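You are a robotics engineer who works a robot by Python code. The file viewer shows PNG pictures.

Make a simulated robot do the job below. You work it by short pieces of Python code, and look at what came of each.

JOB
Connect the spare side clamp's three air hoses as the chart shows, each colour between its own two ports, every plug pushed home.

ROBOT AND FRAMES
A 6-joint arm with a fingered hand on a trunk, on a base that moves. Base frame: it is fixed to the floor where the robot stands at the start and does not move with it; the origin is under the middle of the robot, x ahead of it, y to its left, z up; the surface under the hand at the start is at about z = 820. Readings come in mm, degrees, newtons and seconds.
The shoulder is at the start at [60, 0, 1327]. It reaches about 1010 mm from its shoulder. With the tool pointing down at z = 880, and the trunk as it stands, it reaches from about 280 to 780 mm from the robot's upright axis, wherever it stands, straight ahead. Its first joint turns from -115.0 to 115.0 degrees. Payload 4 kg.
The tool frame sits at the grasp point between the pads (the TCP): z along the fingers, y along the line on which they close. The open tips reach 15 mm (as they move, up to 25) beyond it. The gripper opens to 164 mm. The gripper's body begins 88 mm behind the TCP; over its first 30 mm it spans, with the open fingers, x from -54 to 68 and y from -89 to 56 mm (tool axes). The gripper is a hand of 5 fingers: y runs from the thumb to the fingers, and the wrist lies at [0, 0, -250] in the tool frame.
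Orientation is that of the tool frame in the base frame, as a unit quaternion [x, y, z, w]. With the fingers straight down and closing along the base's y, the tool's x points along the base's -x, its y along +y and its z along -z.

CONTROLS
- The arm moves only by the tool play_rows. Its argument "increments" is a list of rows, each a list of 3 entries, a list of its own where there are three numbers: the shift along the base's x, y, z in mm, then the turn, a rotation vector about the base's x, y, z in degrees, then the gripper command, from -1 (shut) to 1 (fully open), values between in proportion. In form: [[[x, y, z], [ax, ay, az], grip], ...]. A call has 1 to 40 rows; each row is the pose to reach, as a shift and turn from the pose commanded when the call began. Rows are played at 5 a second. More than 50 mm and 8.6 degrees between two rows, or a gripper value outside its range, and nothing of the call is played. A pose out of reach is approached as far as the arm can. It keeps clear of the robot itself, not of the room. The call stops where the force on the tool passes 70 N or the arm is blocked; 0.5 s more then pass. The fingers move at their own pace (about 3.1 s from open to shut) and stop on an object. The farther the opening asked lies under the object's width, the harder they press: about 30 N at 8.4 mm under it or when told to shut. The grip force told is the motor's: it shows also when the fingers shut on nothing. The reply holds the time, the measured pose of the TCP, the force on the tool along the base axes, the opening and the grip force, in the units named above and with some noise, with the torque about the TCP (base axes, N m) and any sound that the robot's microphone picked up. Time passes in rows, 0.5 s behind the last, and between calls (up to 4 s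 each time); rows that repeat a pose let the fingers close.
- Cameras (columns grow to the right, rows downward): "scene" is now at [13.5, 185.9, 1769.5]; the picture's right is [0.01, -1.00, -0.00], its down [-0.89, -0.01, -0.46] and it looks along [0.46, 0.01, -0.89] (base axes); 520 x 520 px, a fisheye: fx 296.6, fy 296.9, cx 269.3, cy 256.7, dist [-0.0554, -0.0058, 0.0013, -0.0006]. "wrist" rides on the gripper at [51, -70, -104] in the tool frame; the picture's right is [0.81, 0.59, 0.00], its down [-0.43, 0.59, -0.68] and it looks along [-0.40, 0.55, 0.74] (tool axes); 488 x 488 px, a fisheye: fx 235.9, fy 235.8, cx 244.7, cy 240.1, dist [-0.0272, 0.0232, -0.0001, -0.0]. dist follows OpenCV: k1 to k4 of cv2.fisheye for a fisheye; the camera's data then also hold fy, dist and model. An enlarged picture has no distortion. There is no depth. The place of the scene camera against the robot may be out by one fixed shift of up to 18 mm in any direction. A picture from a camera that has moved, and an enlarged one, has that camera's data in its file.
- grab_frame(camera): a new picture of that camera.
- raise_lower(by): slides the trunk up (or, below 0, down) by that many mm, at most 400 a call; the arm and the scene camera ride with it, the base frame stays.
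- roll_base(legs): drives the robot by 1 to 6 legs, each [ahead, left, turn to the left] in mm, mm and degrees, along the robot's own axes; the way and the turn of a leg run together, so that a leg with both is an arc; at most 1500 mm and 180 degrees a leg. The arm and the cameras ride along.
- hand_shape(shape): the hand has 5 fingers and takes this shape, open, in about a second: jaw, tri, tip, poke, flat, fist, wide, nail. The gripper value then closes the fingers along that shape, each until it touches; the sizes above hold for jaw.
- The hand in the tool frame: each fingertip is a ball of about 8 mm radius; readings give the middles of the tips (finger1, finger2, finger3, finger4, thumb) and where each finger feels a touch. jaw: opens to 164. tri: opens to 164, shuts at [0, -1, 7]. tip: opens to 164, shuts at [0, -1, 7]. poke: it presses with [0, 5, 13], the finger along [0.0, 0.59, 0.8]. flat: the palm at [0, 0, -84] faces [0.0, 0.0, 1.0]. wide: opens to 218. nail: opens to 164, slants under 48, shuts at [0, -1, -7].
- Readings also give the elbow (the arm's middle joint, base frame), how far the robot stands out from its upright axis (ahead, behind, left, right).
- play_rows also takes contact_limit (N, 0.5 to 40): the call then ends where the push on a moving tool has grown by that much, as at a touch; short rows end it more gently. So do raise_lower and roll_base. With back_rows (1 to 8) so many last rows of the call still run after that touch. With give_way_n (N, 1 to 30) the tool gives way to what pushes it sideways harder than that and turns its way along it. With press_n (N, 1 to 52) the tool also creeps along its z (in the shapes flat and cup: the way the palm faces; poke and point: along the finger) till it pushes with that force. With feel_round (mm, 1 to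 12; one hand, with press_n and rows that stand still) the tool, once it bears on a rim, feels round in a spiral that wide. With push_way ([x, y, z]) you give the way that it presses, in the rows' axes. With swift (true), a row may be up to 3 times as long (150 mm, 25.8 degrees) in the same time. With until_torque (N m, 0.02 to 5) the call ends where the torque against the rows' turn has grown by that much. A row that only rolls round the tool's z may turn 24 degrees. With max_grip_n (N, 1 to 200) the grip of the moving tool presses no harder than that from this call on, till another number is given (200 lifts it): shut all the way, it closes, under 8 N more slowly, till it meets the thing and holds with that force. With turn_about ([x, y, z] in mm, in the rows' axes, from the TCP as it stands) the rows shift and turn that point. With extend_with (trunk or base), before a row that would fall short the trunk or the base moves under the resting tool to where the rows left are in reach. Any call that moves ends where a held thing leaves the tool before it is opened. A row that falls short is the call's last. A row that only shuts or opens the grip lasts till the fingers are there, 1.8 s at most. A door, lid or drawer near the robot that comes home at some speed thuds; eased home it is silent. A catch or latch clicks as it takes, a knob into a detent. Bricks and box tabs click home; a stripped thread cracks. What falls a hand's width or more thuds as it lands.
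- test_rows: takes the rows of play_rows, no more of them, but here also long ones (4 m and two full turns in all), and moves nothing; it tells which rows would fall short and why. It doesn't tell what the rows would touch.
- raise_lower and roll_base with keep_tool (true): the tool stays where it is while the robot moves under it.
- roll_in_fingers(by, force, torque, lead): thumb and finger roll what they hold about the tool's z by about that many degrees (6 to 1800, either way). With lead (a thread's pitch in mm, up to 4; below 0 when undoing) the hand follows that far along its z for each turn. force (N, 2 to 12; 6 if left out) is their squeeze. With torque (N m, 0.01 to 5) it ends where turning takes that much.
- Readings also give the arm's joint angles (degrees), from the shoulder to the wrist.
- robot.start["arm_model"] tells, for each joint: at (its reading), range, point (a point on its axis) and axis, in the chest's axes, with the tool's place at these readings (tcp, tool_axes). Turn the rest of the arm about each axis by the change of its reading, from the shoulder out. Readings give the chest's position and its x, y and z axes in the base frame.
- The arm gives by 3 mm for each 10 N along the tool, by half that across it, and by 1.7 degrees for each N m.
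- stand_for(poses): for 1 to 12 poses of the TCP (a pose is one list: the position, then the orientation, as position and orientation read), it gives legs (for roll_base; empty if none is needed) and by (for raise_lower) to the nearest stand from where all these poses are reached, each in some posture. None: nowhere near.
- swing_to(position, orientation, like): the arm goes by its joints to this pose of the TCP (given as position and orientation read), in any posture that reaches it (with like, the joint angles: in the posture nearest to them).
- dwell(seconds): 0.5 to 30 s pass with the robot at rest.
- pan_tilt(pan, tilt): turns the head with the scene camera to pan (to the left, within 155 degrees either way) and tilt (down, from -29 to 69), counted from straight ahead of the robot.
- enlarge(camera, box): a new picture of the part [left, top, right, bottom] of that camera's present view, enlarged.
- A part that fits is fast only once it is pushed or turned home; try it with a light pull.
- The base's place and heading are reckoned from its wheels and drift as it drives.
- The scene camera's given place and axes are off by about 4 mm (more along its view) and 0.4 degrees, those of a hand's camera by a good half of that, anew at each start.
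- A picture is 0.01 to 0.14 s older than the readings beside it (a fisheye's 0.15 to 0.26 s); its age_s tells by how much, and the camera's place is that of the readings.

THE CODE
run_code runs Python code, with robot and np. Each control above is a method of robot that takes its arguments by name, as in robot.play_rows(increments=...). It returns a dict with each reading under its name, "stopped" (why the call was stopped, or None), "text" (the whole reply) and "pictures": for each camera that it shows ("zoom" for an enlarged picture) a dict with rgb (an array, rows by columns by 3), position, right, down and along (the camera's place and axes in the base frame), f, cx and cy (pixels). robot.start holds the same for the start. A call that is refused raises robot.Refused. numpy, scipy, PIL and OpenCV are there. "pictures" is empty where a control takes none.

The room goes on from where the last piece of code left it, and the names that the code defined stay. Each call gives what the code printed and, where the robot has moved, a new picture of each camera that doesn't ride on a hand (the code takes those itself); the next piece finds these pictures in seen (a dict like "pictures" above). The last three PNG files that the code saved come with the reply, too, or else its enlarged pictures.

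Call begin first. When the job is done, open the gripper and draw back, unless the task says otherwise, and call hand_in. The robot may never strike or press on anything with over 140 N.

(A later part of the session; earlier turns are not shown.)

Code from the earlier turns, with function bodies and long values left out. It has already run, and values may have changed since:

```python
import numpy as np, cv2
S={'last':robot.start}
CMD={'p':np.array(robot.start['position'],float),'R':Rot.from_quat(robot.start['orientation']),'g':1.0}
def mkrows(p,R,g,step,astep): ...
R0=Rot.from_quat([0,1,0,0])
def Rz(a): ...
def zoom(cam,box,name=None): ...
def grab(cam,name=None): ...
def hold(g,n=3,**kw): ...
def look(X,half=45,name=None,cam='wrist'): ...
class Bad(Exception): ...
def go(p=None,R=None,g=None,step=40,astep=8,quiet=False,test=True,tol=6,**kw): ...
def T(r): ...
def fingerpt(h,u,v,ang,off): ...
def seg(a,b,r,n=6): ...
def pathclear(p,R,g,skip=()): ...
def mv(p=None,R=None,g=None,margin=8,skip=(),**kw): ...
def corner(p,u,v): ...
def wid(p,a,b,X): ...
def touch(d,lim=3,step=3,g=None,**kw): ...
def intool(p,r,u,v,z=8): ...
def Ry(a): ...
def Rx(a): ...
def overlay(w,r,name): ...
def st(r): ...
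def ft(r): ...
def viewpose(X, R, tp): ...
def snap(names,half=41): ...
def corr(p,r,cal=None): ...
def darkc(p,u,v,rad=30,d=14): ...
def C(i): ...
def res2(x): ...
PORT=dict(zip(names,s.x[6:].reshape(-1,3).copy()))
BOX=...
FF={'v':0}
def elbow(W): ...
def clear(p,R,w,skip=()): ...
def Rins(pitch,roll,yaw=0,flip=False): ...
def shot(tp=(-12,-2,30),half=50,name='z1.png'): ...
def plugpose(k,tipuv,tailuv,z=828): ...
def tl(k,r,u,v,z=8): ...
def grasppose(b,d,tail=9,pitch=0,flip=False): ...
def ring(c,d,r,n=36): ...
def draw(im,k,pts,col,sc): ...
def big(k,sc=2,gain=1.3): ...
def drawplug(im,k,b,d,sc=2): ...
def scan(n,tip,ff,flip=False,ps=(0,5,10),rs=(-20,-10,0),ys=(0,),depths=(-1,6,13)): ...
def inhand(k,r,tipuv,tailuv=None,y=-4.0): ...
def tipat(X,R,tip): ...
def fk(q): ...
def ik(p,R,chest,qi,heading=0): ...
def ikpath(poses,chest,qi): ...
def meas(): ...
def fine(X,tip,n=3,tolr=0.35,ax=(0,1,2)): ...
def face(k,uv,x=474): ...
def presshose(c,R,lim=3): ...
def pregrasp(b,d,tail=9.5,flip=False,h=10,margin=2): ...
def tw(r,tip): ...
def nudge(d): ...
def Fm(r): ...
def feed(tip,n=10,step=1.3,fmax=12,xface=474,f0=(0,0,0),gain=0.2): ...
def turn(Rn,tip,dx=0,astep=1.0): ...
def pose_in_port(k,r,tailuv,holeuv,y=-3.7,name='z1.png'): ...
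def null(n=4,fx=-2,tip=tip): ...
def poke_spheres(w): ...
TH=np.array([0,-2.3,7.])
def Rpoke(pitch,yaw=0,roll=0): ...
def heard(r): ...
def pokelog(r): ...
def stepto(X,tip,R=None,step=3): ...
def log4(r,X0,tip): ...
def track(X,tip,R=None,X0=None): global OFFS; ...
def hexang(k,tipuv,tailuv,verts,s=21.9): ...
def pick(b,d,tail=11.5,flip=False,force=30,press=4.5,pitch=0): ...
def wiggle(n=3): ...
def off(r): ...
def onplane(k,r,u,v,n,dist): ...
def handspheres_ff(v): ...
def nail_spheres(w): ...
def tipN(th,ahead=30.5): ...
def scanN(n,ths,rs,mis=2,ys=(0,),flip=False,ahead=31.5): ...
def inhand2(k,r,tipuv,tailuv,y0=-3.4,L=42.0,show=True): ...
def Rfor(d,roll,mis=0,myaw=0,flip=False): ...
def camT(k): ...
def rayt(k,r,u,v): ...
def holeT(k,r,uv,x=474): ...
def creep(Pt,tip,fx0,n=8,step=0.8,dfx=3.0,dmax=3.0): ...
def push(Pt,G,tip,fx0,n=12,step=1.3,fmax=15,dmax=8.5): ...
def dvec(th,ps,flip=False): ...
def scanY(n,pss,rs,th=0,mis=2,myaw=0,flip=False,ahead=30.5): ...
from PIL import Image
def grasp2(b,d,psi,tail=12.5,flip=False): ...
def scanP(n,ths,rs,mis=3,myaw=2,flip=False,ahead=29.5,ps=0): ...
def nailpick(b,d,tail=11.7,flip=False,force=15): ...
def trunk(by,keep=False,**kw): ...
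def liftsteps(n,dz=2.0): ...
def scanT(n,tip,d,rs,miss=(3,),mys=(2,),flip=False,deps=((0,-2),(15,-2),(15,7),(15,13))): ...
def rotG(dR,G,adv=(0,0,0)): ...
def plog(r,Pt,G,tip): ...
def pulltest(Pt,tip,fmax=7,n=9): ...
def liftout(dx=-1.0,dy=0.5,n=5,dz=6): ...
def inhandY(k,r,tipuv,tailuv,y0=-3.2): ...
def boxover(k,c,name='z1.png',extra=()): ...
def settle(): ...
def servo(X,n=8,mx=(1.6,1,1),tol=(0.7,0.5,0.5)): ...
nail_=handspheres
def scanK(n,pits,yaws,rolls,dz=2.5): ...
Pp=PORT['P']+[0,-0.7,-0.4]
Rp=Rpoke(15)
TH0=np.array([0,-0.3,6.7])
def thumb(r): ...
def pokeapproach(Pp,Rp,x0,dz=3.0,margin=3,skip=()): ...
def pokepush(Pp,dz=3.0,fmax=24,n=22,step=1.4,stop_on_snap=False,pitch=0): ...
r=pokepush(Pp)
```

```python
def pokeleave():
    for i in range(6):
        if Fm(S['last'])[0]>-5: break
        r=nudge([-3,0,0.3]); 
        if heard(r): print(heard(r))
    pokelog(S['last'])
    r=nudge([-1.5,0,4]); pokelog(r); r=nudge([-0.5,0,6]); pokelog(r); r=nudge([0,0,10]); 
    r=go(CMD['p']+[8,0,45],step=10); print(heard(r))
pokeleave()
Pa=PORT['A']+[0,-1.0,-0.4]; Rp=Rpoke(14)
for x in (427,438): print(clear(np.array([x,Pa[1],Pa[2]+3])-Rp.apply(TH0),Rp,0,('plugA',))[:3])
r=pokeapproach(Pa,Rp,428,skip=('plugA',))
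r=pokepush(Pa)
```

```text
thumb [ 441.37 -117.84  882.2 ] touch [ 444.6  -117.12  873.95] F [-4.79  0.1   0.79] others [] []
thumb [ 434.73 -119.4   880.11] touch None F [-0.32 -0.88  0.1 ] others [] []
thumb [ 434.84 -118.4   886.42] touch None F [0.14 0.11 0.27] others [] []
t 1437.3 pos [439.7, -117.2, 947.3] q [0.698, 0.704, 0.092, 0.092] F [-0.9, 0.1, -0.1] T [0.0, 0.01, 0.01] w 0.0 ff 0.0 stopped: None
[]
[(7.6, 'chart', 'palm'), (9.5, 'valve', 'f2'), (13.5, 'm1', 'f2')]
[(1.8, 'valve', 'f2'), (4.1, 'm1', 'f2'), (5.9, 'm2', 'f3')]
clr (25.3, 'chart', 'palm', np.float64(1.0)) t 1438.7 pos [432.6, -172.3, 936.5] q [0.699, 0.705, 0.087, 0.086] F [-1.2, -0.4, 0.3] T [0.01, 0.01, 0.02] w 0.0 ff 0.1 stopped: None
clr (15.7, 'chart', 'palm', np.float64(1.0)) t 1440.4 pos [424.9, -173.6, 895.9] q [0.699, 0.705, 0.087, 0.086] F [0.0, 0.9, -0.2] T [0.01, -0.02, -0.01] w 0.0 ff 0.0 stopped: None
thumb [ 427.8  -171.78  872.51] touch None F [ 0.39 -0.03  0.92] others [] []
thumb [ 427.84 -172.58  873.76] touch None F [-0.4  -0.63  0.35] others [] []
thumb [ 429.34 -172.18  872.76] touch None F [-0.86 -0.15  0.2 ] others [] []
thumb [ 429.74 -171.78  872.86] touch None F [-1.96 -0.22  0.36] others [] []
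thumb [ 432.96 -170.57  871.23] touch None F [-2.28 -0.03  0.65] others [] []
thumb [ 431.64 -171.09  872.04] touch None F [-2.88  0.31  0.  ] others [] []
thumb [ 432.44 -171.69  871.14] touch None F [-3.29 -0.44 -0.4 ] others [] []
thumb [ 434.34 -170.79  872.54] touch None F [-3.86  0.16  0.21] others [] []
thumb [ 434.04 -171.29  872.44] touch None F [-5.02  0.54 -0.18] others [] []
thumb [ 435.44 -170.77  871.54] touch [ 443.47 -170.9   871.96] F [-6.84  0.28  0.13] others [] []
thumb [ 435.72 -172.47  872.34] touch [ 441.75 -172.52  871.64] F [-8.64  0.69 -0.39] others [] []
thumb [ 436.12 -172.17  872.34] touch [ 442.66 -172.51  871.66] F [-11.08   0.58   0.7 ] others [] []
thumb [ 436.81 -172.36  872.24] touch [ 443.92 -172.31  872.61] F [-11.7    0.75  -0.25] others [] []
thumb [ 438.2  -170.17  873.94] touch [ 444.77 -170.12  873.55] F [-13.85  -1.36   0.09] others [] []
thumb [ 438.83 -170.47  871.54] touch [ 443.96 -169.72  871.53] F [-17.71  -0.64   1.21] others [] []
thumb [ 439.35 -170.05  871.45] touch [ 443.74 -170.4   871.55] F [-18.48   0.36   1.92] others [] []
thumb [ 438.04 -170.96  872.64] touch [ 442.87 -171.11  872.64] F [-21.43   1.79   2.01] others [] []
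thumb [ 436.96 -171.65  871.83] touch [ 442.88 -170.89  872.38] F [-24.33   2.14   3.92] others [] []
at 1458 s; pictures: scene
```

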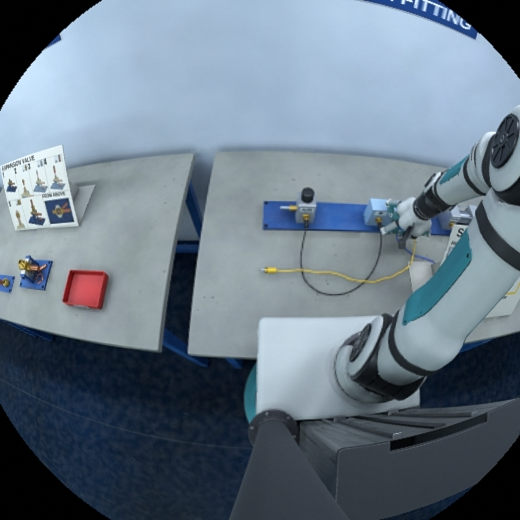

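```python
r=S['last']; print('hand-based thumb',tw(r,TH0),r['fingertips'][4],clear(*T(r),0,('plugA',))[:3])
pokeleave()
Pb=PORT['B']+[0,-1.3,-0.6]; Rp=Rpoke(10.5)
for x in (423,430,438): print(clear(np.array([x,Pb[1],Pb[2]+3])-Rp.apply(TH0),Rp,0,('plugB',))[:3])
r=mv(None,Rp,astep=2)
r=pokeapproach(Pb,Rp,424,skip=('plugB',))
k=shot((0,8,12),half=50,name='z1.png')
```

```text
hand-based thumb [ 439.31 -171.24  873.6 ] [-0.4, -3.0, 7.9] [(0.2, 'valve', 'f3'), (3.3, 'm1', 'f2'), (3.8, 'm2', 'f3')]
thumb [ 440.79 -175.64  882.78] touch [ 444.38 -173.52  874.91] F [-3.4   0.39  0.55] others [] []
thumb [ 434.8  -172.88  879.93] touch None F [-0.7   0.17  0.24] others [] []
thumb [ 435.41 -172.69  885.93] touch None F [-0.06 -0.13  0.63] others [] []
t 1466.5 pos [440.0, -174.4, 947.9] q [0.699, 0.705, 0.086, 0.086] F [-0.7, 0.2, -0.3] T [-0.05, 0.0, 0.02] w 0.0 ff 0.1 stopped: None
[]
[(6.9, 'chart', 'palm'), (7.6, 'valve', 'f2'), (14.0, 'm2', 'f2')]
[(3.2, 'valve', 'f2'), (7.7, 'm2', 'f2'), (13.5, 'chart', 'palm')]
[(-2.0, 'valve', 'f2'), (1.8, 'm2', 'f2'), (11.7, 'sol', 'f3')]
clr (33.6, 'chart', 'palm', np.float64(0.5)) t 1467.2 pos [439.9, -174.5, 947.4] q [0.7, 0.708, 0.064, 0.065] F [0.3, -0.5, 0.7] T [-0.04, -0.02, 0.01] w 0.0 ff 0.0 stopped: None
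clr (21.6, 'chart', 'palm', np.float64(1.0)) t 1468.5 pos [429.8, -228.2, 934.3] q [0.7, 0.708, 0.065, 0.065] F [0.9, -0.2, 0.0] T [-0.01, 0.02, -0.01] w 0.0 ff 0.1 stopped: None
clr (15.1, 'm2', 'f2', np.float64(1.0)) t 1470.1 pos [423.5, -228.4, 894.9] q [0.7, 0.708, 0.065, 0.065] F [-0.8, 0.2, -0.6] T [0.02, -0.02, 0.0] w 0.0 ff 0.1 stopped: None
thumb [ 425.65 -226.88  873.1 ] touch None F [0.07 0.29 0.72] others [] []
at 1472 s; pictures: scene, z1.png
```

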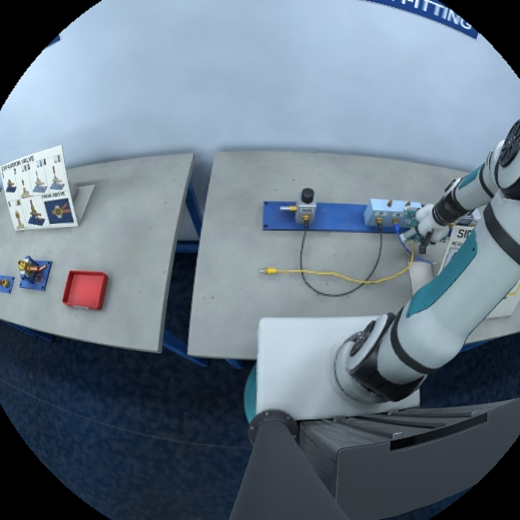

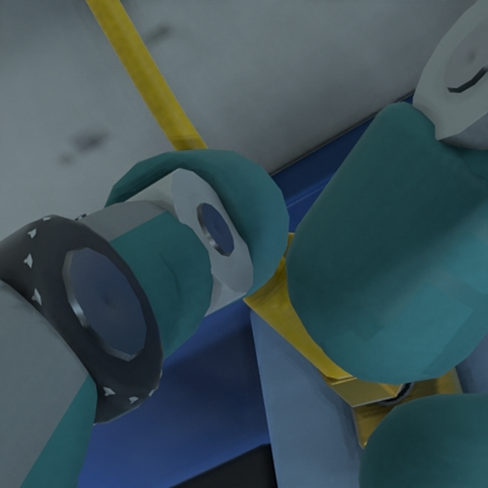

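```python
r=pokepush(Pb,dz=2.5,fmax=10,step=1.4)
print(clear(*T(r),0,('plugB',))[:4])
for i in range(2):
    t,R=T(S['last']); Rn=Ry(-1.5)*R; c=[q for q in clear(t+R.apply(TH0)-Rn.apply(TH0),Rn,0,('plugB',)) if q[1]=='chart'][0]; print(c)
    if c[0]<2: break
    r=rotG(Ry(-1.5),TH0,adv=(0.7,0,0)); pokelog(r)
r=pokepush(Pb,dz=2.5,fmax=26,step=1.3,stop_on_snap=True); print(clear(*T(r),0,('plugB',))[:4])
```

```text
thumb [ 424.2  -227.62  871.69] touch None F [-0.25  0.32  0.36] others [] []
thumb [ 424.64 -226.42  872.08] touch None F [-1.5   0.58  0.61] others [] []
thumb [ 425.14 -226.62  870.98] touch None F [-2.16  0.21  0.11] others [] []
thumb [ 428.6  -226.1   872.91] touch None F [-3.    0.02  0.24] others [] []
thumb [ 429.06 -226.71  870.7 ] touch None F [-3.82  0.95  0.7 ] others [] []
thumb [ 429.85 -226.42  871.8 ] touch None F [-4.49  0.47  0.4 ] others [] []
thumb [ 430.25 -227.    871.4 ] touch None F [-4.74  0.95 -0.49] others [] []
thumb [ 430.95 -226.7   871.1 ] touch [ 437.89 -227.33  871.54] F [-6.55  1.11  0.34] others [] []
thumb [ 432.24 -226.61  872.7 ] touch [ 439.55 -226.12  872.69] F [-8.06  0.58 -0.22] others [] []
thumb [ 432.34 -226.91  872.2 ] touch [ 438.45 -226.74  871.57] F [-10.58   0.48   0.05] others [] []
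[(1.1, 'valve', 'f2'), (5.6, 'm2', 'f2'), (14.5, 'sol', 'f3'), (17.7, 'chart', 'palm')]
(11.3, 'chart', 'palm')
thumb [ 431.89 -227.02  871.7 ] touch [ 439.4  -226.82  871.38] F [-11.44   0.22   0.1 ] others [] []
(5.5, 'chart', 'palm')
thumb [ 432.28 -226.88  871.61] touch [ 438.38 -226.92  872.3 ] F [-12.54   0.23   0.23] others [] []
thumb [ 432.28 -226.78  871.61] touch [ 438.68 -226.82  871.44] F [-13.06  -0.12  -0.45] others [] []
thumb [ 436.5  -226.48  873.19] touch [ 442.88 -226.11  873.53] F [-11.63   0.32  -0.09] others [] ['heard: snap']
[(2.7, 'valve', 'f2'), (6.1, 'm2', 'f2'), (9.2, 'chart', 'arm'), (15.4, 'sol', 'f3')]
at 1484 s; pictures: scene
```

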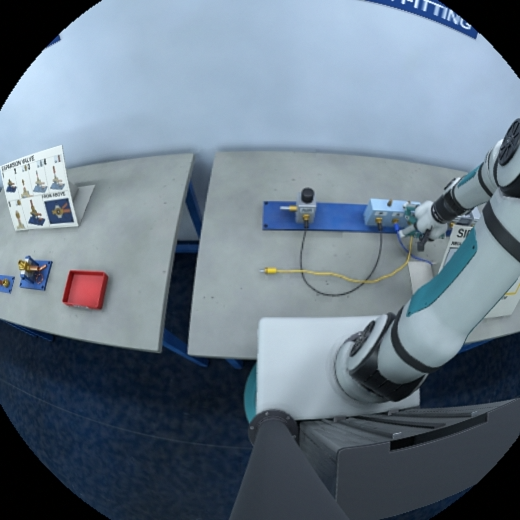

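```python
r=pokepush(Pb,dz=2.5,fmax=19,step=1.3,n=6); print(clear(*T(r),0,('plugB',))[:4])
BOX['plugB']=[444,474,-234,-218,861,878]
r=rotG(Ry(1.5),TH0,adv=(-3,0,0)); pokelog(r)
pokeleave()
r=mv(CMD['p']+[25,60,70],step=15); r=mv([480,-60,1040],Rz(-90)*R0,step=20,astep=4)
```

```text
thumb [ 436.71 -226.57  872.69] touch [ 442.43 -225.41  872.78] F [-14.28   1.98   1.56] others [] []
thumb [ 438.82 -225.56  872.1 ] touch [ 442.72 -226.02  871.25] F [-15.47   1.99   3.62] others [] []
thumb [ 438.63 -226.98  871.67] touch [ 444.23 -226.41  871.82] F [-16.74   3.08   4.04] others [] []
thumb [ 438.17 -226.68  870.91] touch [ 443.11 -226.72  870.4 ] F [-18.67   3.57   4.31] others [] []
thumb [ 437.44 -227.09  869.9 ] touch [ 443.85 -226.42  870.53] F [-21.23   2.45   2.9 ] others [] []
[(-0.8, 'valve', 'f2'), (2.9, 'm2', 'f2'), (12.1, 'sol', 'f3'), (12.8, 'chart', 'arm')]
thumb [ 436.88 -225.37  872.77] touch [ 444.39 -225.33  872.95] F [-18.56   1.84   1.79] others [] []
thumb [ 433.43 -229.1   874.85] touch None F [-3.96  0.99  0.24] others [] []
thumb [ 433.38 -228.99  877.62] touch None F [-0.05  0.37  0.03] others [] []
thumb [ 432.42 -230.6   883.62] touch None F [ 0.39 -0.55  0.06] others [] []
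t 1496.4 pos [437.6, -228.6, 946.0] q [0.702, 0.704, 0.074, 0.074] F [-0.7, -0.5, -0.8] T [0.01, -0.01, 0.03] w 0.0 ff 0.1 stopped: None
[]
clr (27.7, 'chart', 'palm', np.float64(0.09)) t 1498.2 pos [464.0, -167.6, 1015.8] q [0.702, 0.704, 0.074, 0.075] F [-0.3, 0.3, -0.5] T [0.01, -0.03, 0.01] w 0.0 ff 0.2 stopped: None
clr (75.9, 'm1', 'th', np.float64(0.07)) t 1500.0 pos [476.6, -60.1, 1038.9] q [0.705, 0.709, -0.003, 0.002] F [-0.3, 0.1, 0.1] T [0.0, 0.0, 0.01] w 0.0 ff 0.0 stopped: None
at 1500 s; pictures: scene
```

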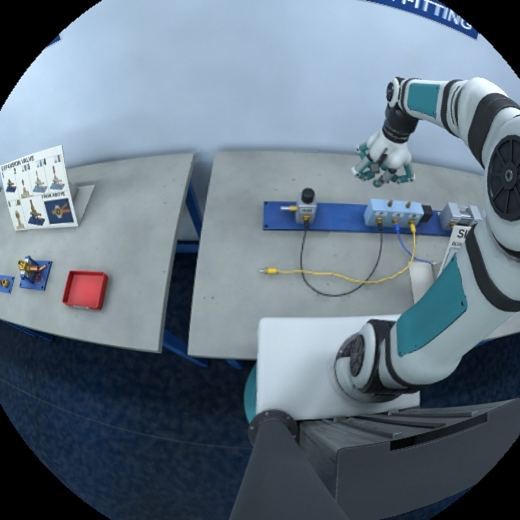

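```python
r=trunk(35,keep=True)
ims=[]
for n in ('P','A','B'):
    r=mv([544,PORT[n][1]-40,985],step=20); r=settle()
    z=look(PORT[n]+[-6,0,0],half=20); ims.append(z['rgb']); print(n,z['position'])
Image.fromarray(np.hstack(ims)).save('z1.png')
```

```text
trunk [477.4, -59.9, 1039.1] 0.0 [8.3, 3.6, 0.0, 119.5, -0.2, 56.9, -8.3] [0.7, 2.2, 1126.2] None []
clr (47.0, 'm1', 'th', np.float64(1.0)) t 1503.2 pos [545.0, -156.5, 984.4] q [0.705, 0.709, -0.002, 0.002] F [-0.1, 0.8, -0.9] T [-0.02, 0.0, 0.0] w 0.0 ff 0.1 stopped: None
P [ 475.  -105.9 1089.7]
clr (46.7, 'm2', 'th', np.float64(0.67)) t 1504.8 pos [546.0, -210.5, 983.4] q [0.705, 0.709, -0.001, 0.0] F [-0.1, -0.4, 0.1] T [-0.02, 0.0, -0.03] w 0.0 ff 0.0 stopped: None
A [ 476.6 -160.3 1086.6]
clr (48.7, 'm2', 'th', np.float64(0.17)) t 1506.9 pos [544.7, -265.3, 985.8] q [0.705, 0.709, -0.002, 0.001] F [0.6, -0.7, -0.4] T [0.05, 0.03, 0.01] w 0.0 ff 0.0 stopped: None
B [ 475.1 -214.  1089.4]
at 1507 s; pictures: scene, z1.png
```

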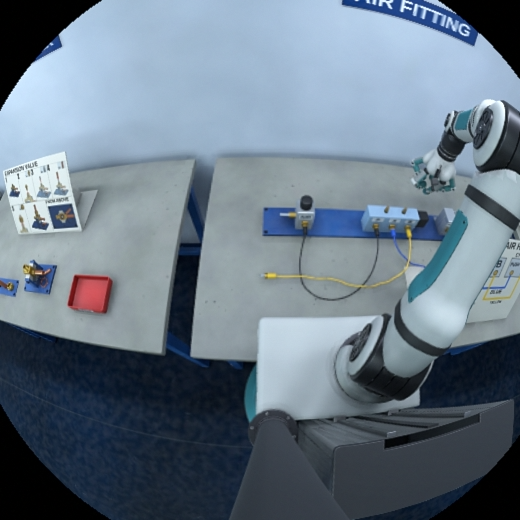

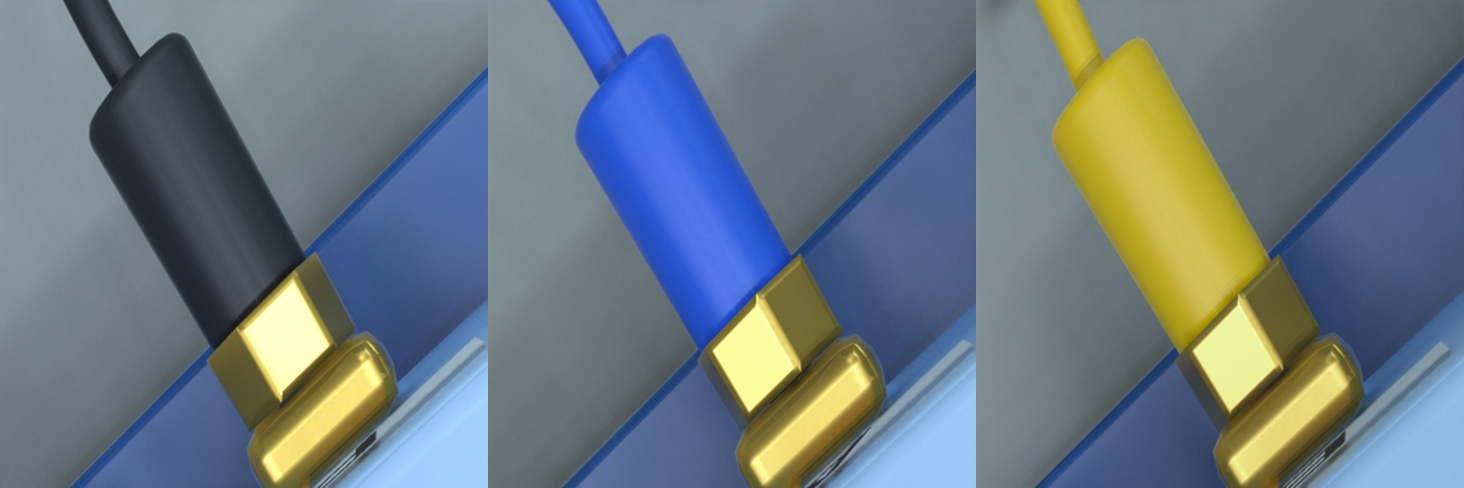

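```python
r=mv([520,-60,1030],step=30); r=mv([470,120,1030],step=30)
r=robot.hand_shape(shape='nail'); S['last']=r; handspheres=nail_spheres; FF['v']=0; r=hold(-0.62,14,max_grip_n=5)
r=mv(None,Rz(-10)*R0,astep=8,quiet=True); r=mv([400,180,1010],Rz(70)*R0,astep=8,quiet=True)
r=mv([372,205,960],Rz(90)*R0,step=20); print(r['joint angles'])
r=settle(); z=look(np.array([370,200,828.]),half=60,name='z1.png'); k=corr(z,r)
```

```text
clr (54.0, 'm2', 'th', np.float64(0.23)) t 1510.1 pos [521.1, -59.9, 1028.7] q [0.705, 0.709, -0.002, 0.001] F [0.4, -1.1, 0.2] T [-0.01, -0.01, 0.03] w 0.0 ff 0.2 stopped: None
clr (73.6, 'knob0', 'th', np.float64(0.83)) t 1512.0 pos [471.5, 121.7, 1031.8] q [0.706, 0.708, -0.003, 0.003] F [-0.2, -0.6, -0.2] T [0.03, -0.01, 0.01] w 0.0 ff 0.1 stopped: None
clr (78.2, 'knob0', 'f1', np.float64(1.0)) t 1525.1 pos [371.9, 204.8, 958.9] q [0.71, -0.704, -0.002, 0.002] F [0.1, 0.5, 0.0] T [0.0, -0.04, 0.02] w 30.8 ff 0.2 stopped: None
[-33.0, 4.3, 0.0, 132.1, 0.1, 43.9, -147.5]
at 1526 s; pictures: scene, z1.png
```

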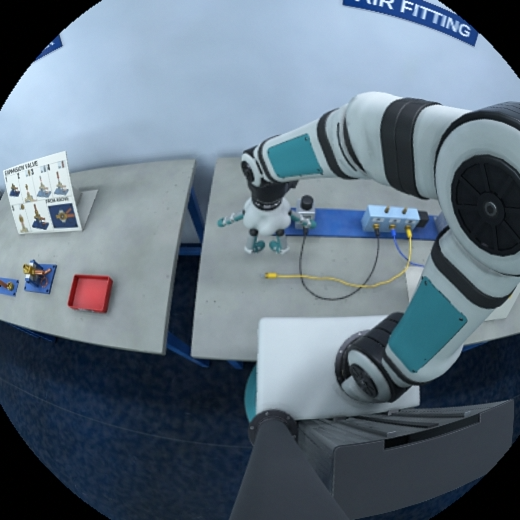

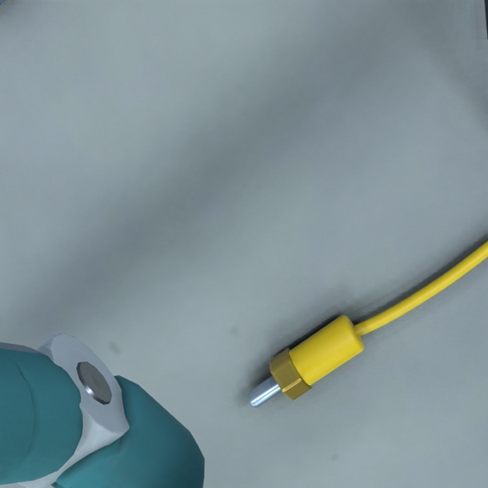

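```python
b,d=plugpose(k,(252,401),(355,332))
pg,Rg=grasp2(b,d,0,tail=11.3); print(pg)
for h in (22,0): print(clear(pg+[0,0,h],Rg,31,('table',))[:3])
sp,names=handspheres(31); X=Rg.apply(sp[:,:3])+pg; print(X[[i for i,n in enumerate(names) if n=='f1']][-1].round(0))
print(ikpath([(pg+[0,0,h],Rg) for h in (80,0)],r['chest position'],r['joint angles']))
r=mv([pg[0],pg[1],900],Rg,step=20,margin=4); r=mv([pg[0],pg[1],843],Rg,step=12,skip=('table',),margin=2); print(r['joint angles'],r.get('touch'))
k=shot((-10,-3,14),half=50)
```

```text
tip [335.67 221.83 828.  ] tail [336.8  179.91 828.  ] len 41.9 dir 91.5
[333.5  191.13 819.5 ]
[(64.4, 'plugAIR', 'f1'), (66.4, 'knob0', 'cam'), (66.4, 'reg', 'cam')]
[(51.7, 'plugAIR', 'cam'), (57.6, 'reg', 'cam'), (65.3, 'knob0', 'cam')]
[373.  80. 830.]
[(array([ -35.,    8.,    0.,  140.,    0.,   32., -147.]), 7, np.float64(0.0)), (array([ -35.,   22.,    0.,  140.,    0.,   18., -147.]), 7, np.float64(0.0))]
clr (70.0, 'plugAIR', 'f1', np.float64(0.89)) t 1526.7 pos [334.3, 191.5, 898.3] q [0.719, -0.695, 0.0, 0.001] F [0.1, -0.3, -0.2] T [-0.02, 0.03, -0.01] w 30.8 ff 0.1 stopped: None
clr (63.8, 'plugAIR', 'f1', np.float64(0.57)) t 1528.2 pos [334.2, 190.1, 842.3] q [0.719, -0.695, -0.001, 0.002] F [0.0, -0.1, -0.2] T [-0.03, 0.02, 0.0] w 30.8 ff 0.1 stopped: None
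[-34.5, 17.6, 0.0, 140.3, 0.2, 22.2, -147.5] None
at 1529 s; pictures: scene, z1.png
```

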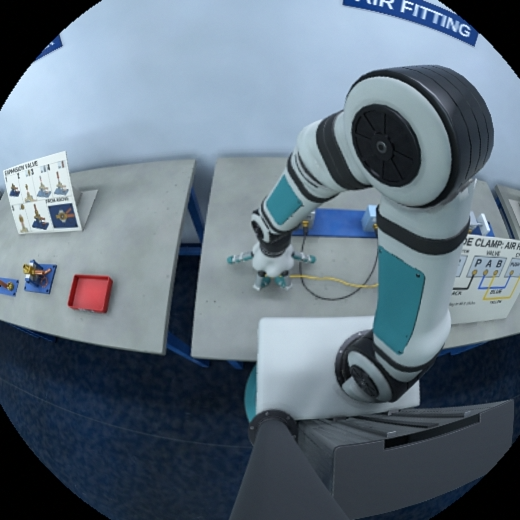

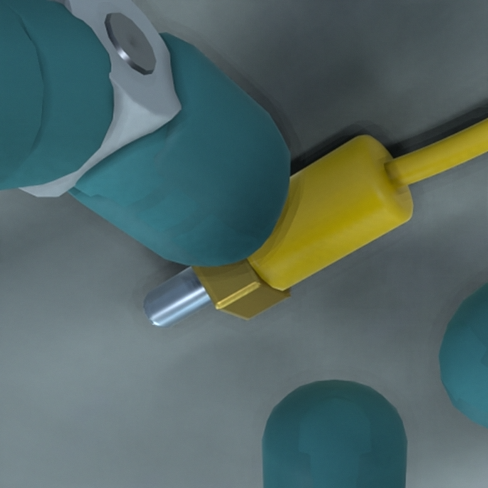

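```python
b,d=plugpose(k,(152,311),(391,174))
k=nailpick(b,d,tail=10.8)
```

```text
tip [335.93 221.14 828.  ] tail [336.85 178.96 828.  ] len 42.2 dir 91.3
xy err [-1.18 -1.51] [0.1, 0.4, 0.1]
xy err [1.42 1.29] [-0.07 -0.38  0.18]
xy err [-0.08  1.39] [-0.13 -0.16  0.08]
xy err [ 0.22 -0.91] [0.27 0.15 0.11]
t 1535.6 pos [333.9, 191.2, 820.0] q [0.719, -0.695, 0.0, 0.001] F [-0.2, 0.2, -0.3] T [-0.03, 0.02, 0.01] w 31.3 ff 0.0 stopped: stopped in row 14: the force on the tool changed by as much as was asked; the commanded pose now lies on the row's line, as far along as the tool got
on table [334.1, 191.6, 819.6] [333.62 189.69 819.5 ]
time: 1538.8 | position: [334.2, 191.0, 822.0] | orientation: [0.718, -0.696, 0.002, -0.001] | force: [0.8, -0.3, 6.4] | mean force: [-0.21, -0.17, 3.69] | torque: [-0.06, -0.21, -0.01] | gripper_width: 13.5 | finger_force: 4.8 | shape: nail | fingertips: [[106.3, -33.8, -4.9], [8.0, 11.8, -7.1], [-8.2, 10.7, -7.9], [-106.3, -35.8, -4.3], [0.2, -15.2, -8.0]] | touch: [[105.8, -33.3, 2.6], [8.4, 4.8, -7.0], [-8.0, 5.8, -7.0], [-106.3, -34.8, 1.1], [-0.1, -9.3, -5.7]] | 
time: 1542.0 | position: [333.0, 193.4, 843.7] | orientation: [0.719, -0.695, -0.001, 0.002] | force: [0.4, -0.1, -0.6] | mean force: [0.02, -0.46, -0.59] | torque: [-0.01, -0.01, 0.0] | gripper_width: 12.4 | finger_force: 14.7 | shape: nail | fingertips: [[98.1, -31.7, 1.1], [7.1, 10.6, -9.2], [-6.6, 10.2, -7.4], [-89.8, -30.1, 4.9], [-0.6, -14.2, -7.7]] | touch: [-, [7.0, 4.8, -8.2], [-6.5, 4.9, -8.2], -, [0.3, -9.3, -7.4]] |
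at 1542 s; pictures: scene, z1.png
```

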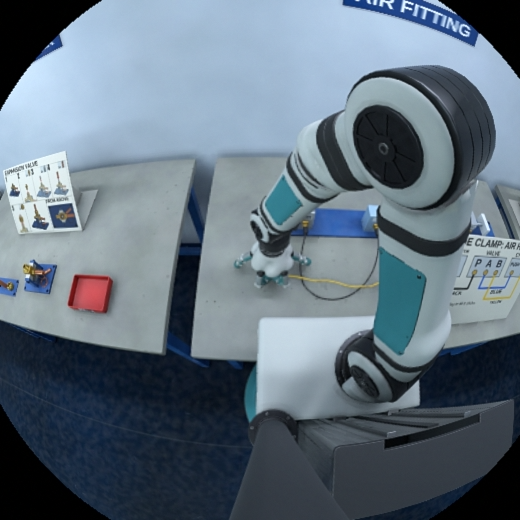

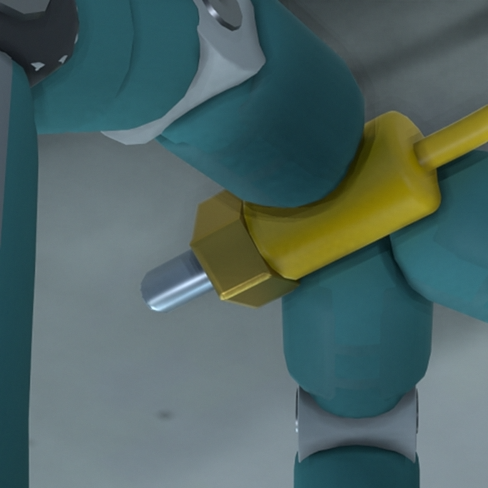

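```python
tip,dN=inhand2(k,S['shot'][1],(151,293),(412,153))
r=go(CMD['p']+[10,-25,70],step=10)
r=mv([390,70,1030],Rz(60)*R0,step=16,astep=4)
r=trunk(90)
r=mv([445,-70,1160],Rz(20)*R0,step=16,astep=4)
r=mv([455,-200,1220],R0,step=14,astep=4); print(r['joint angles'])
z=look(np.array([420,-220,900.]),half=80,name='z1.png',cam='scene')
scanT('PULL',tip,dN,(-5,-10,-14,-18),miss=(3,),mys=(0,-2))
```

```text
tip [-31.71  -3.6   -5.89] tail [10.29 -3.34 -6.03] nosedown 0.2 yaw(+y) -0.4
t 1544.0 pos [345.6, 166.0, 913.8] q [0.719, -0.695, -0.001, 0.002] F [-0.9, -0.7, 0.1] T [0.0, 0.0, -0.01] w 12.5 ff 14.9 stopped: None
clr (73.6, 'plugAIR', 'f1', np.float64(0.05)) t 1547.0 pos [389.9, 70.7, 1028.5] q [-0.504, 0.864, 0.0, -0.001] F [-0.6, 1.0, 0.4] T [0.0, 0.0, 0.03] w 12.6 ff 15.0 stopped: None
trunk [388.7, 69.1, 1117.3] 12.6 [-11.7, -8.9, 0.0, 134.2, -0.1, 54.8, -138.7] [0.8, 1.8, 1214.6] None []
clr (101.3, 'chart', 'f1', np.float64(1.0)) t 1551.2 pos [447.5, -70.5, 1161.8] q [-0.177, 0.984, 0.001, -0.001] F [0.3, -0.2, -0.8] T [-0.02, 0.0, 0.03] w 12.2 ff 14.9 stopped: None
clr (93.6, 'chart', 'f1', np.float64(0.35)) t 1554.3 pos [457.0, -198.5, 1218.6] q [-0.006, 1.0, 0.0, -0.002] F [0.7, 0.7, -0.5] T [-0.01, 0.02, -0.01] w 12.7 ff 15.3 stopped: None
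[26.8, 1.7, 0.0, 107.6, -0.1, 70.8, -117.3]
PULL mis 3 my 0 roll -5  -1 cap2,   7 rodF/f3 |  -5 cap2,   7 rodF/f3 |  -5 cap2,  -2 rodF/f3 |  -5 cap2,  -8 rodF/f3
PULL mis 3 my 0 roll -10   2 cap2,   8 rodF/f3 |  -4 cap2,   8 rodF/f3 |  -4 cap2,  -1 rodF/f3 |  -2 cap2,  -5 rodF/f3
PULL mis 3 my 0 roll -14   5 cap2,   9 rodF/f3 |  -5 cap2,   9 rodF/f3 |  -5 cap2,   1 rodF/f3 |  -3 cap2,  -4 rodF/f3
PULL mis 3 my 0 roll -18   6 cap2,  10 rodF/f3 |  -6 cap2,  10 rodF/f3 |  -6 cap2,   2 rodF/f3 |  -3 cap2,  -3 rodF/f3
PULL mis 3 my -2 roll -5   0 cap2,   6 rodF/f3 |  -3 cap2,   6 rodF/f3 |  -3 cap2,  -3 rodF/f3 |  -3 cap2,  -9 rodF/f3
PULL mis 3 my -2 roll -10   4 cap2,   6 rodF/f3 |  -3 prod,   6 rodF/f3 |  -2 cap2,  -2 rodF/f3 |  -1 cap2,  -6 rodF/f3
PULL mis 3 my -2 roll -14   6 cap2,   8 rodF/f3 |  -4 prod,   8 rodF/f3 |  -3 cap2,  -0 rodF/f3 |  -1 cap2,  -6 rodF/f3
PULL mis 3 my -2 roll -18   8 cap2,   9 rodF/f3 |  -4 cap2,   9 rodF/f3 |  -4 cap2,   1 rodF/f3 |  -2 cap2,  -4 rodF/f3
at 1555 s; pictures: scene, z1.png
```

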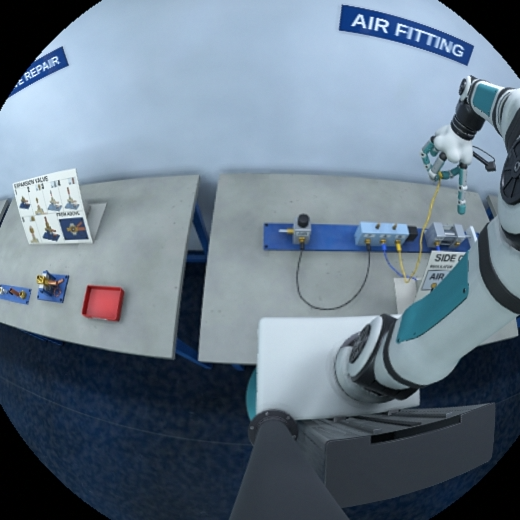

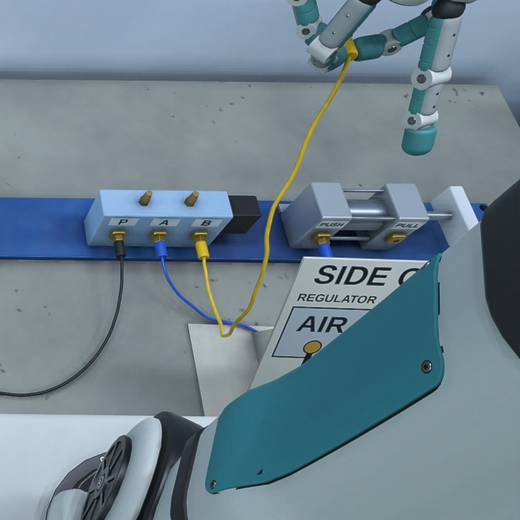

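```python
r=mv([465,-350,1170],step=15)
r=trunk(-90)
PL=PORT['PULL'].copy(); Ri=Rfor(dN,-13,3,-1)
r=mv(PL+[8,-4,160]-Ri.apply(tip),Ri,step=14,astep=3); print(r['joint angles'])
for dd,dy,h in ((5,-6,85),(3,-6,60),(0,-6,40),(-2,-6,25),(-3,-5,12),(-3,-2,3),(-3,0,0)):
    print(dd,dy,h,clear(PL+[dd,dy,h]-Ri.apply(tip),Ri,12,('portPULL',))[:4])
print(ikpath([(PL+[0,0,h]-Ri.apply(tip),Ri) for h in (150,60,0)],r['chest position'],r['joint angles']))
k=shot((-12,-3,-7),half=50,name='z1.png'); st(S['last'])
p=grab('wrist'); Image.fromarray(p['rgb']).resize((732,732)).save('z2.png')
```

```text
clr (78.8, 'chart', 'f1', np.float64(1.0)) t 1558.0 pos [465.2, -349.2, 1170.4] q [-0.006, 1.0, 0.001, -0.002] F [0.7, -0.8, -0.4] T [-0.02, 0.0, -0.01] w 12.4 ff 14.5 stopped: None
trunk [466.5, -348.9, 1081.2] 12.4 [40.8, 18.2, 0.0, 94.5, -0.1, 67.4, -131.3] [1.5, 0.5, 1128.9] None []
clr (45.0, 'chart', 'f1', np.float64(0.26)) t 1562.7 pos [450.1, -490.2, 1021.0] q [0.0, 0.993, 0.113, 0.027] F [0.0, -0.5, -0.6] T [0.02, -0.05, 0.0] w 12.4 ff 15.2 stopped: None
[55.5, 42.7, 0.0, 66.5, 10.0, 79.8, -148.1]
5 -6 85 [(22.9, 'cap2', 'f4'), (38.4, 'pad', 'f4'), (51.6, 'rodB', 'f4'), (53.7, 'rodF', 'f3')]
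3 -6 60 [(3.0, 'cap2', 'f4'), (23.0, 'pad', 'f4'), (33.5, 'prod', 'f4'), (35.0, 'rodF', 'f3')]
0 -6 40 [(2.1, 'cap2', 'f4'), (14.5, 'prod', 'f4'), (19.2, 'pad', 'f4'), (22.9, 'rodF', 'f3')]
-2 -6 25 [(2.1, 'cap2', 'f4'), (3.6, 'prod', 'f4'), (17.2, 'pad', 'f4'), (18.2, 'rodF', 'f3')]
-3 -5 12 [(-0.4, 'prod', 'f4'), (1.1, 'cap2', 'f4'), (14.1, 'rodF', 'f3'), (17.2, 'pad', 'f4')]
-3 -2 3 [(-3.0, 'prod', 'f4'), (-1.9, 'cap2', 'f4'), (9.9, 'rodF', 'f3'), (15.1, 'cbase', 'f1')]
-3 0 0 [(-3.9, 'cap2', 'f4'), (-3.9, 'prod', 'f4'), (8.8, 'rodF', 'f3'), (12.1, 'cbase', 'f1')]
[(array([  56.,   42.,    0.,   69.,   10.,   78., -148.]), 3, np.float64(0.0)), (array([  56.,   48.,    0.,   73.,   11.,   69., -150.]), 12, np.float64(0.0)), (array([  56.,   53.,    0.,   73.,   11.,   63., -151.]), 18, np.float64(0.0))]
time: 1563.2 | position: [450.4, -490.5, 1020.5] | orientation: [0.0, 0.993, 0.113, 0.027] | force: [0.5, 0.0, -1.2] | mean force: [0.05, 0.26, -0.03] | torque: [0.04, 0.02, 0.05] | gripper_width: 12.4 | finger_force: 14.7 | shape: nail | fingertips: [[98.1, -31.7, 1.1], [8.4, 9.6, -8.2], [-6.8, 10.6, -8.4], [-89.1, -29.4, 5.0], [-0.6, -14.2, -7.7]] | touch: [-, [7.3, 5.1, -6.7], [-8.5, 5.2, -6.5], -, [0.5, -9.0, -8.1]] |
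at 1563 s; pictures: scene, z1.png, z2.png
```

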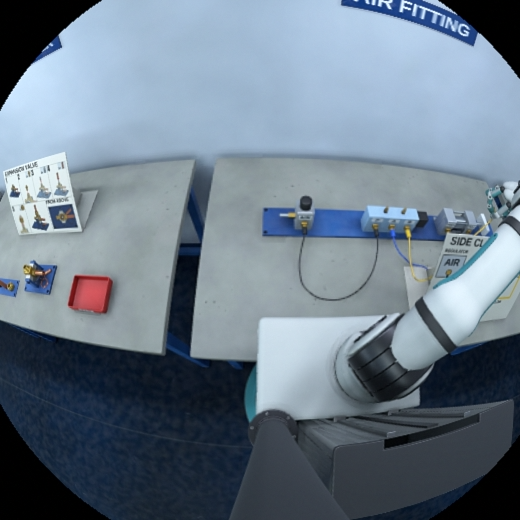

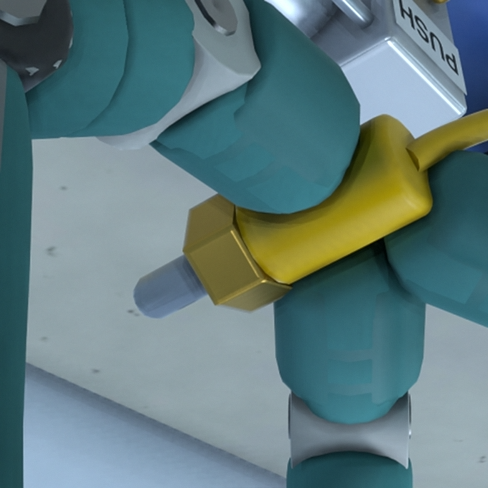

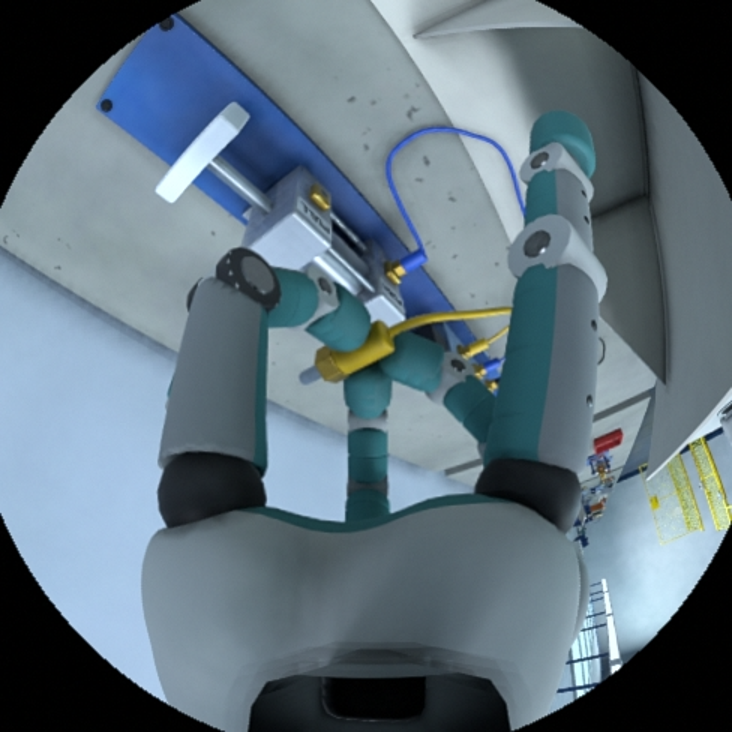

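```python
tip,dN=inhand2(k,S['shot'][1],(143,301),(406,156)); Ri=Rfor(dN,-13,3,-1)
r=mv(PL+[5,-7,85]-Ri.apply(tip),Ri,step=12,margin=5)
OFFS=np.zeros(3)
for dd,dy,h in ((4,-7,60),(2,-7,40),(-1,-7,25),(-4,-6,12),(-4,-3,3),(-3.8,-0.5,0),(-3.5,-0.7,-0.3)):
    r=track(PL+[dd,dy,h],tip,Ri,PL)
k=shot((-25,-3,-5),half=45,name='z1.png'); st(S['last'])
```

```text
tip [-31.87  -3.84  -6.5 ] tail [10.11 -3.26 -5.42] nosedown -1.5 yaw(+y) -0.8
clr (20.9, 'cap2', 'f4', np.float64(1.0)) t 1565.0 pos [446.9, -493.1, 947.5] q [-0.006, 0.993, 0.114, 0.015] F [-0.2, -0.2, 0.2] T [0.01, -0.04, -0.01] w 12.5 ff 15.0 stopped: None
[ 4.43 -7.46 59.97] F [ 0.24  0.24 -0.21] T [0.0, 0.01, -0.05] f4 [-89.1, -29.4, 5.0] None w 12.4 15.1
[-0.17 -9.06 39.87] F [-0.29  0.19 -0.49] T [-0.02, -0.02, 0.01] f4 [-89.1, -29.4, 5.0] None w 12.4 14.9
[ 0.83 -5.96 24.17] F [-0.28  0.32 -0.31] T [-0.03, -0.01, -0.02] f4 [-89.1, -29.4, 5.0] None w 12.4 15.1
[-4.47 -4.86 12.27] F [-0.37 -0.36  0.26] T [0.01, -0.02, -0.02] f4 [-90.5, -28.8, 5.2] None w 12.4 15.2
[-6.41 -3.77  3.07] F [ 1.1  -0.94  1.44] T [-0.08, -0.12, -0.05] f4 [-90.9, -28.7, 3.8] [-78.5, -27.7, -16.4] w 12.4 14.9
[-3.04 -2.29  0.23] F [ 0.33 -2.38  1.85] T [-0.04, -0.13, -0.15] f4 [-90.5, -30.8, 2.6] [-91.3, -24.9, 4.9] w 12.4 14.9
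[-2.45 -0.06 -0.19] F [ 1.14 -2.67  1.56] T [-0.04, -0.13, -0.22] f4 [-92.0, -31.7, 2.7] [-92.3, -25.2, 5.0] w 12.4 15.3
time: 1575.8 | position: [440.2, -487.0, 862.4] | orientation: [-0.003, 0.993, 0.113, 0.019] | force: [0.8, -1.7, 1.3] | mean force: [0.72, -2.78, 1.29] | torque: [-0.05, -0.11, -0.2] | gripper_width: 12.4 | finger_force: 14.8 | shape: nail | fingertips: [[98.1, -31.7, 1.1], [7.0, 9.6, -8.3], [-8.0, 11.0, -9.4], [-92.0, -31.7, 2.7], [-0.6, -14.2, -7.7]] | touch: [-, [5.4, 5.7, -6.7], [-6.3, 6.0, -6.5], [-92.0, -25.2, 4.7], [-0.8, -9.7, -7.8]] |
at 1576 s; pictures: scene, z1.png
```

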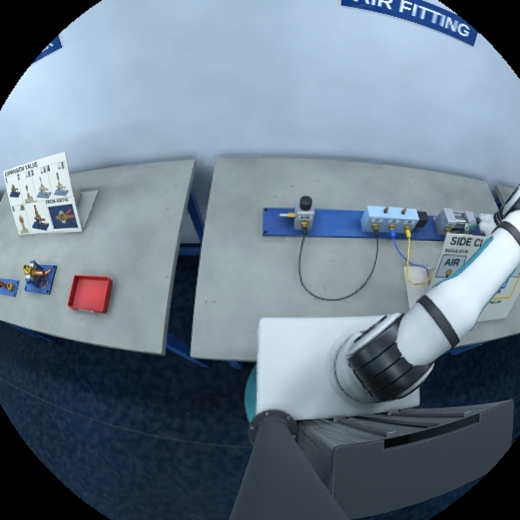

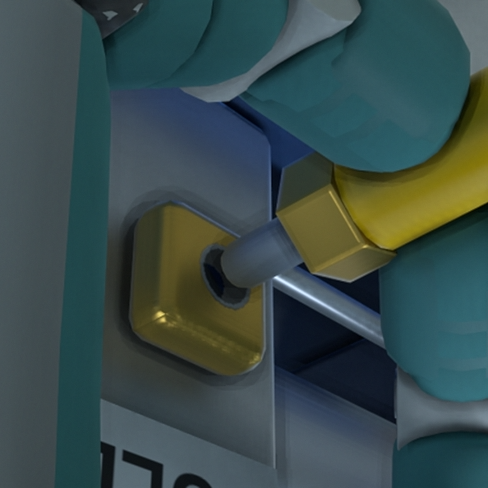

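```python
r=S['shot'][1]
o,da=rayt(k,r,231,268); s=(tip-o)@da; tnew=o+da*s; print('tip',tnew,tip); tw_=tw(r,tnew); print(tw_-PL)
for gap in (0,1,2,3):
    H=holeT(k,r,(226,277),x=tw_[0]+gap); print(gap,'hole-PL',H-PL,'hole-tip',H-tw_)
```

```text
tip [-31.95  -3.88  -6.54] [-31.87  -3.84  -6.5 ]
[-2.38 -0.11 -0.17]
0 hole-PL [-2.38 -0.95  1.51] hole-tip [ 0.   -0.84  1.68]
1 hole-PL [-1.38  0.08  0.61] hole-tip [1.   0.2  0.77]
2 hole-PL [-0.38  1.12 -0.3 ] hole-tip [ 2.    1.23 -0.13]
3 hole-PL [ 0.62  2.16 -1.2 ] hole-tip [ 3.    2.27 -1.04]
at 1576 s; pictures: none, as the robot has not moved
```

```python
Pt=PL+[-1.1,0.3,0.45]
creep(Pt,tip,0.7,n=8,step=0.7,dfx=3.0,dmax=3.2)
k=shot((-25,-3,-5),half=45,name='z1.png')
```

```text
[-1.35 -0.26 -0.64] F [ 1.33 -2.99  1.32] T [-0.06, -0.1, -0.21] f4 [-92.0, -31.7, 2.7] [-93.0, -25.3, 5.1] w 12.4 14.4
[-1.95 -0.72  0.29] F [-0.01 -2.81  1.06] T [-0.04, -0.11, -0.22] f4 [-91.2, -31.9, 3.1] [-91.5, -26.4, 5.4] w 12.4 14.8
[-0.34 -0.27 -1.18] F [-0.61 -3.1   1.39] T [-0.03, -0.1, -0.26] f4 [-91.2, -31.9, 3.1] [-90.8, -25.9, 4.8] w 12.4 15.8
[ 0.46 -0.07 -2.08] F [-0.64 -2.92  0.75] T [-0.02, -0.08, -0.31] f4 [-89.8, -32.2, 4.1] [-89.8, -25.6, 5.1] w 12.4 14.8
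[1.27 0.63 0.35] F [-0.86 -3.68 -0.26] T [-0.05, 0.01, -0.29] f4 [-88.7, -32.9, 3.9] [-89.4, -26.8, 4.6] w 12.4 14.8
[ 1.86 -1.43  1.35] F [-1.61 -4.39 -0.43] T [0.02, 0.05, -0.35] f4 [-88.7, -32.9, 3.9] [-87.9, -27.0, 6.1] w 12.3 14.9
[ 1.84 -0.38 -0.72] F [-1.96 -2.9   0.37] T [-0.05, -0.07, -0.28] f4 [-88.7, -32.9, 3.9] [-89.5, -27.4, 5.5] w 12.3 15.4
[ 1.84 -0.18 -0.82] F [-2.29 -3.25  0.76] T [-0.02, -0.07, -0.31] f4 [-88.7, -32.9, 3.9] [-88.8, -27.1, 4.8] w 12.3 14.8
at 1582 s; pictures: scene, z1.png
```

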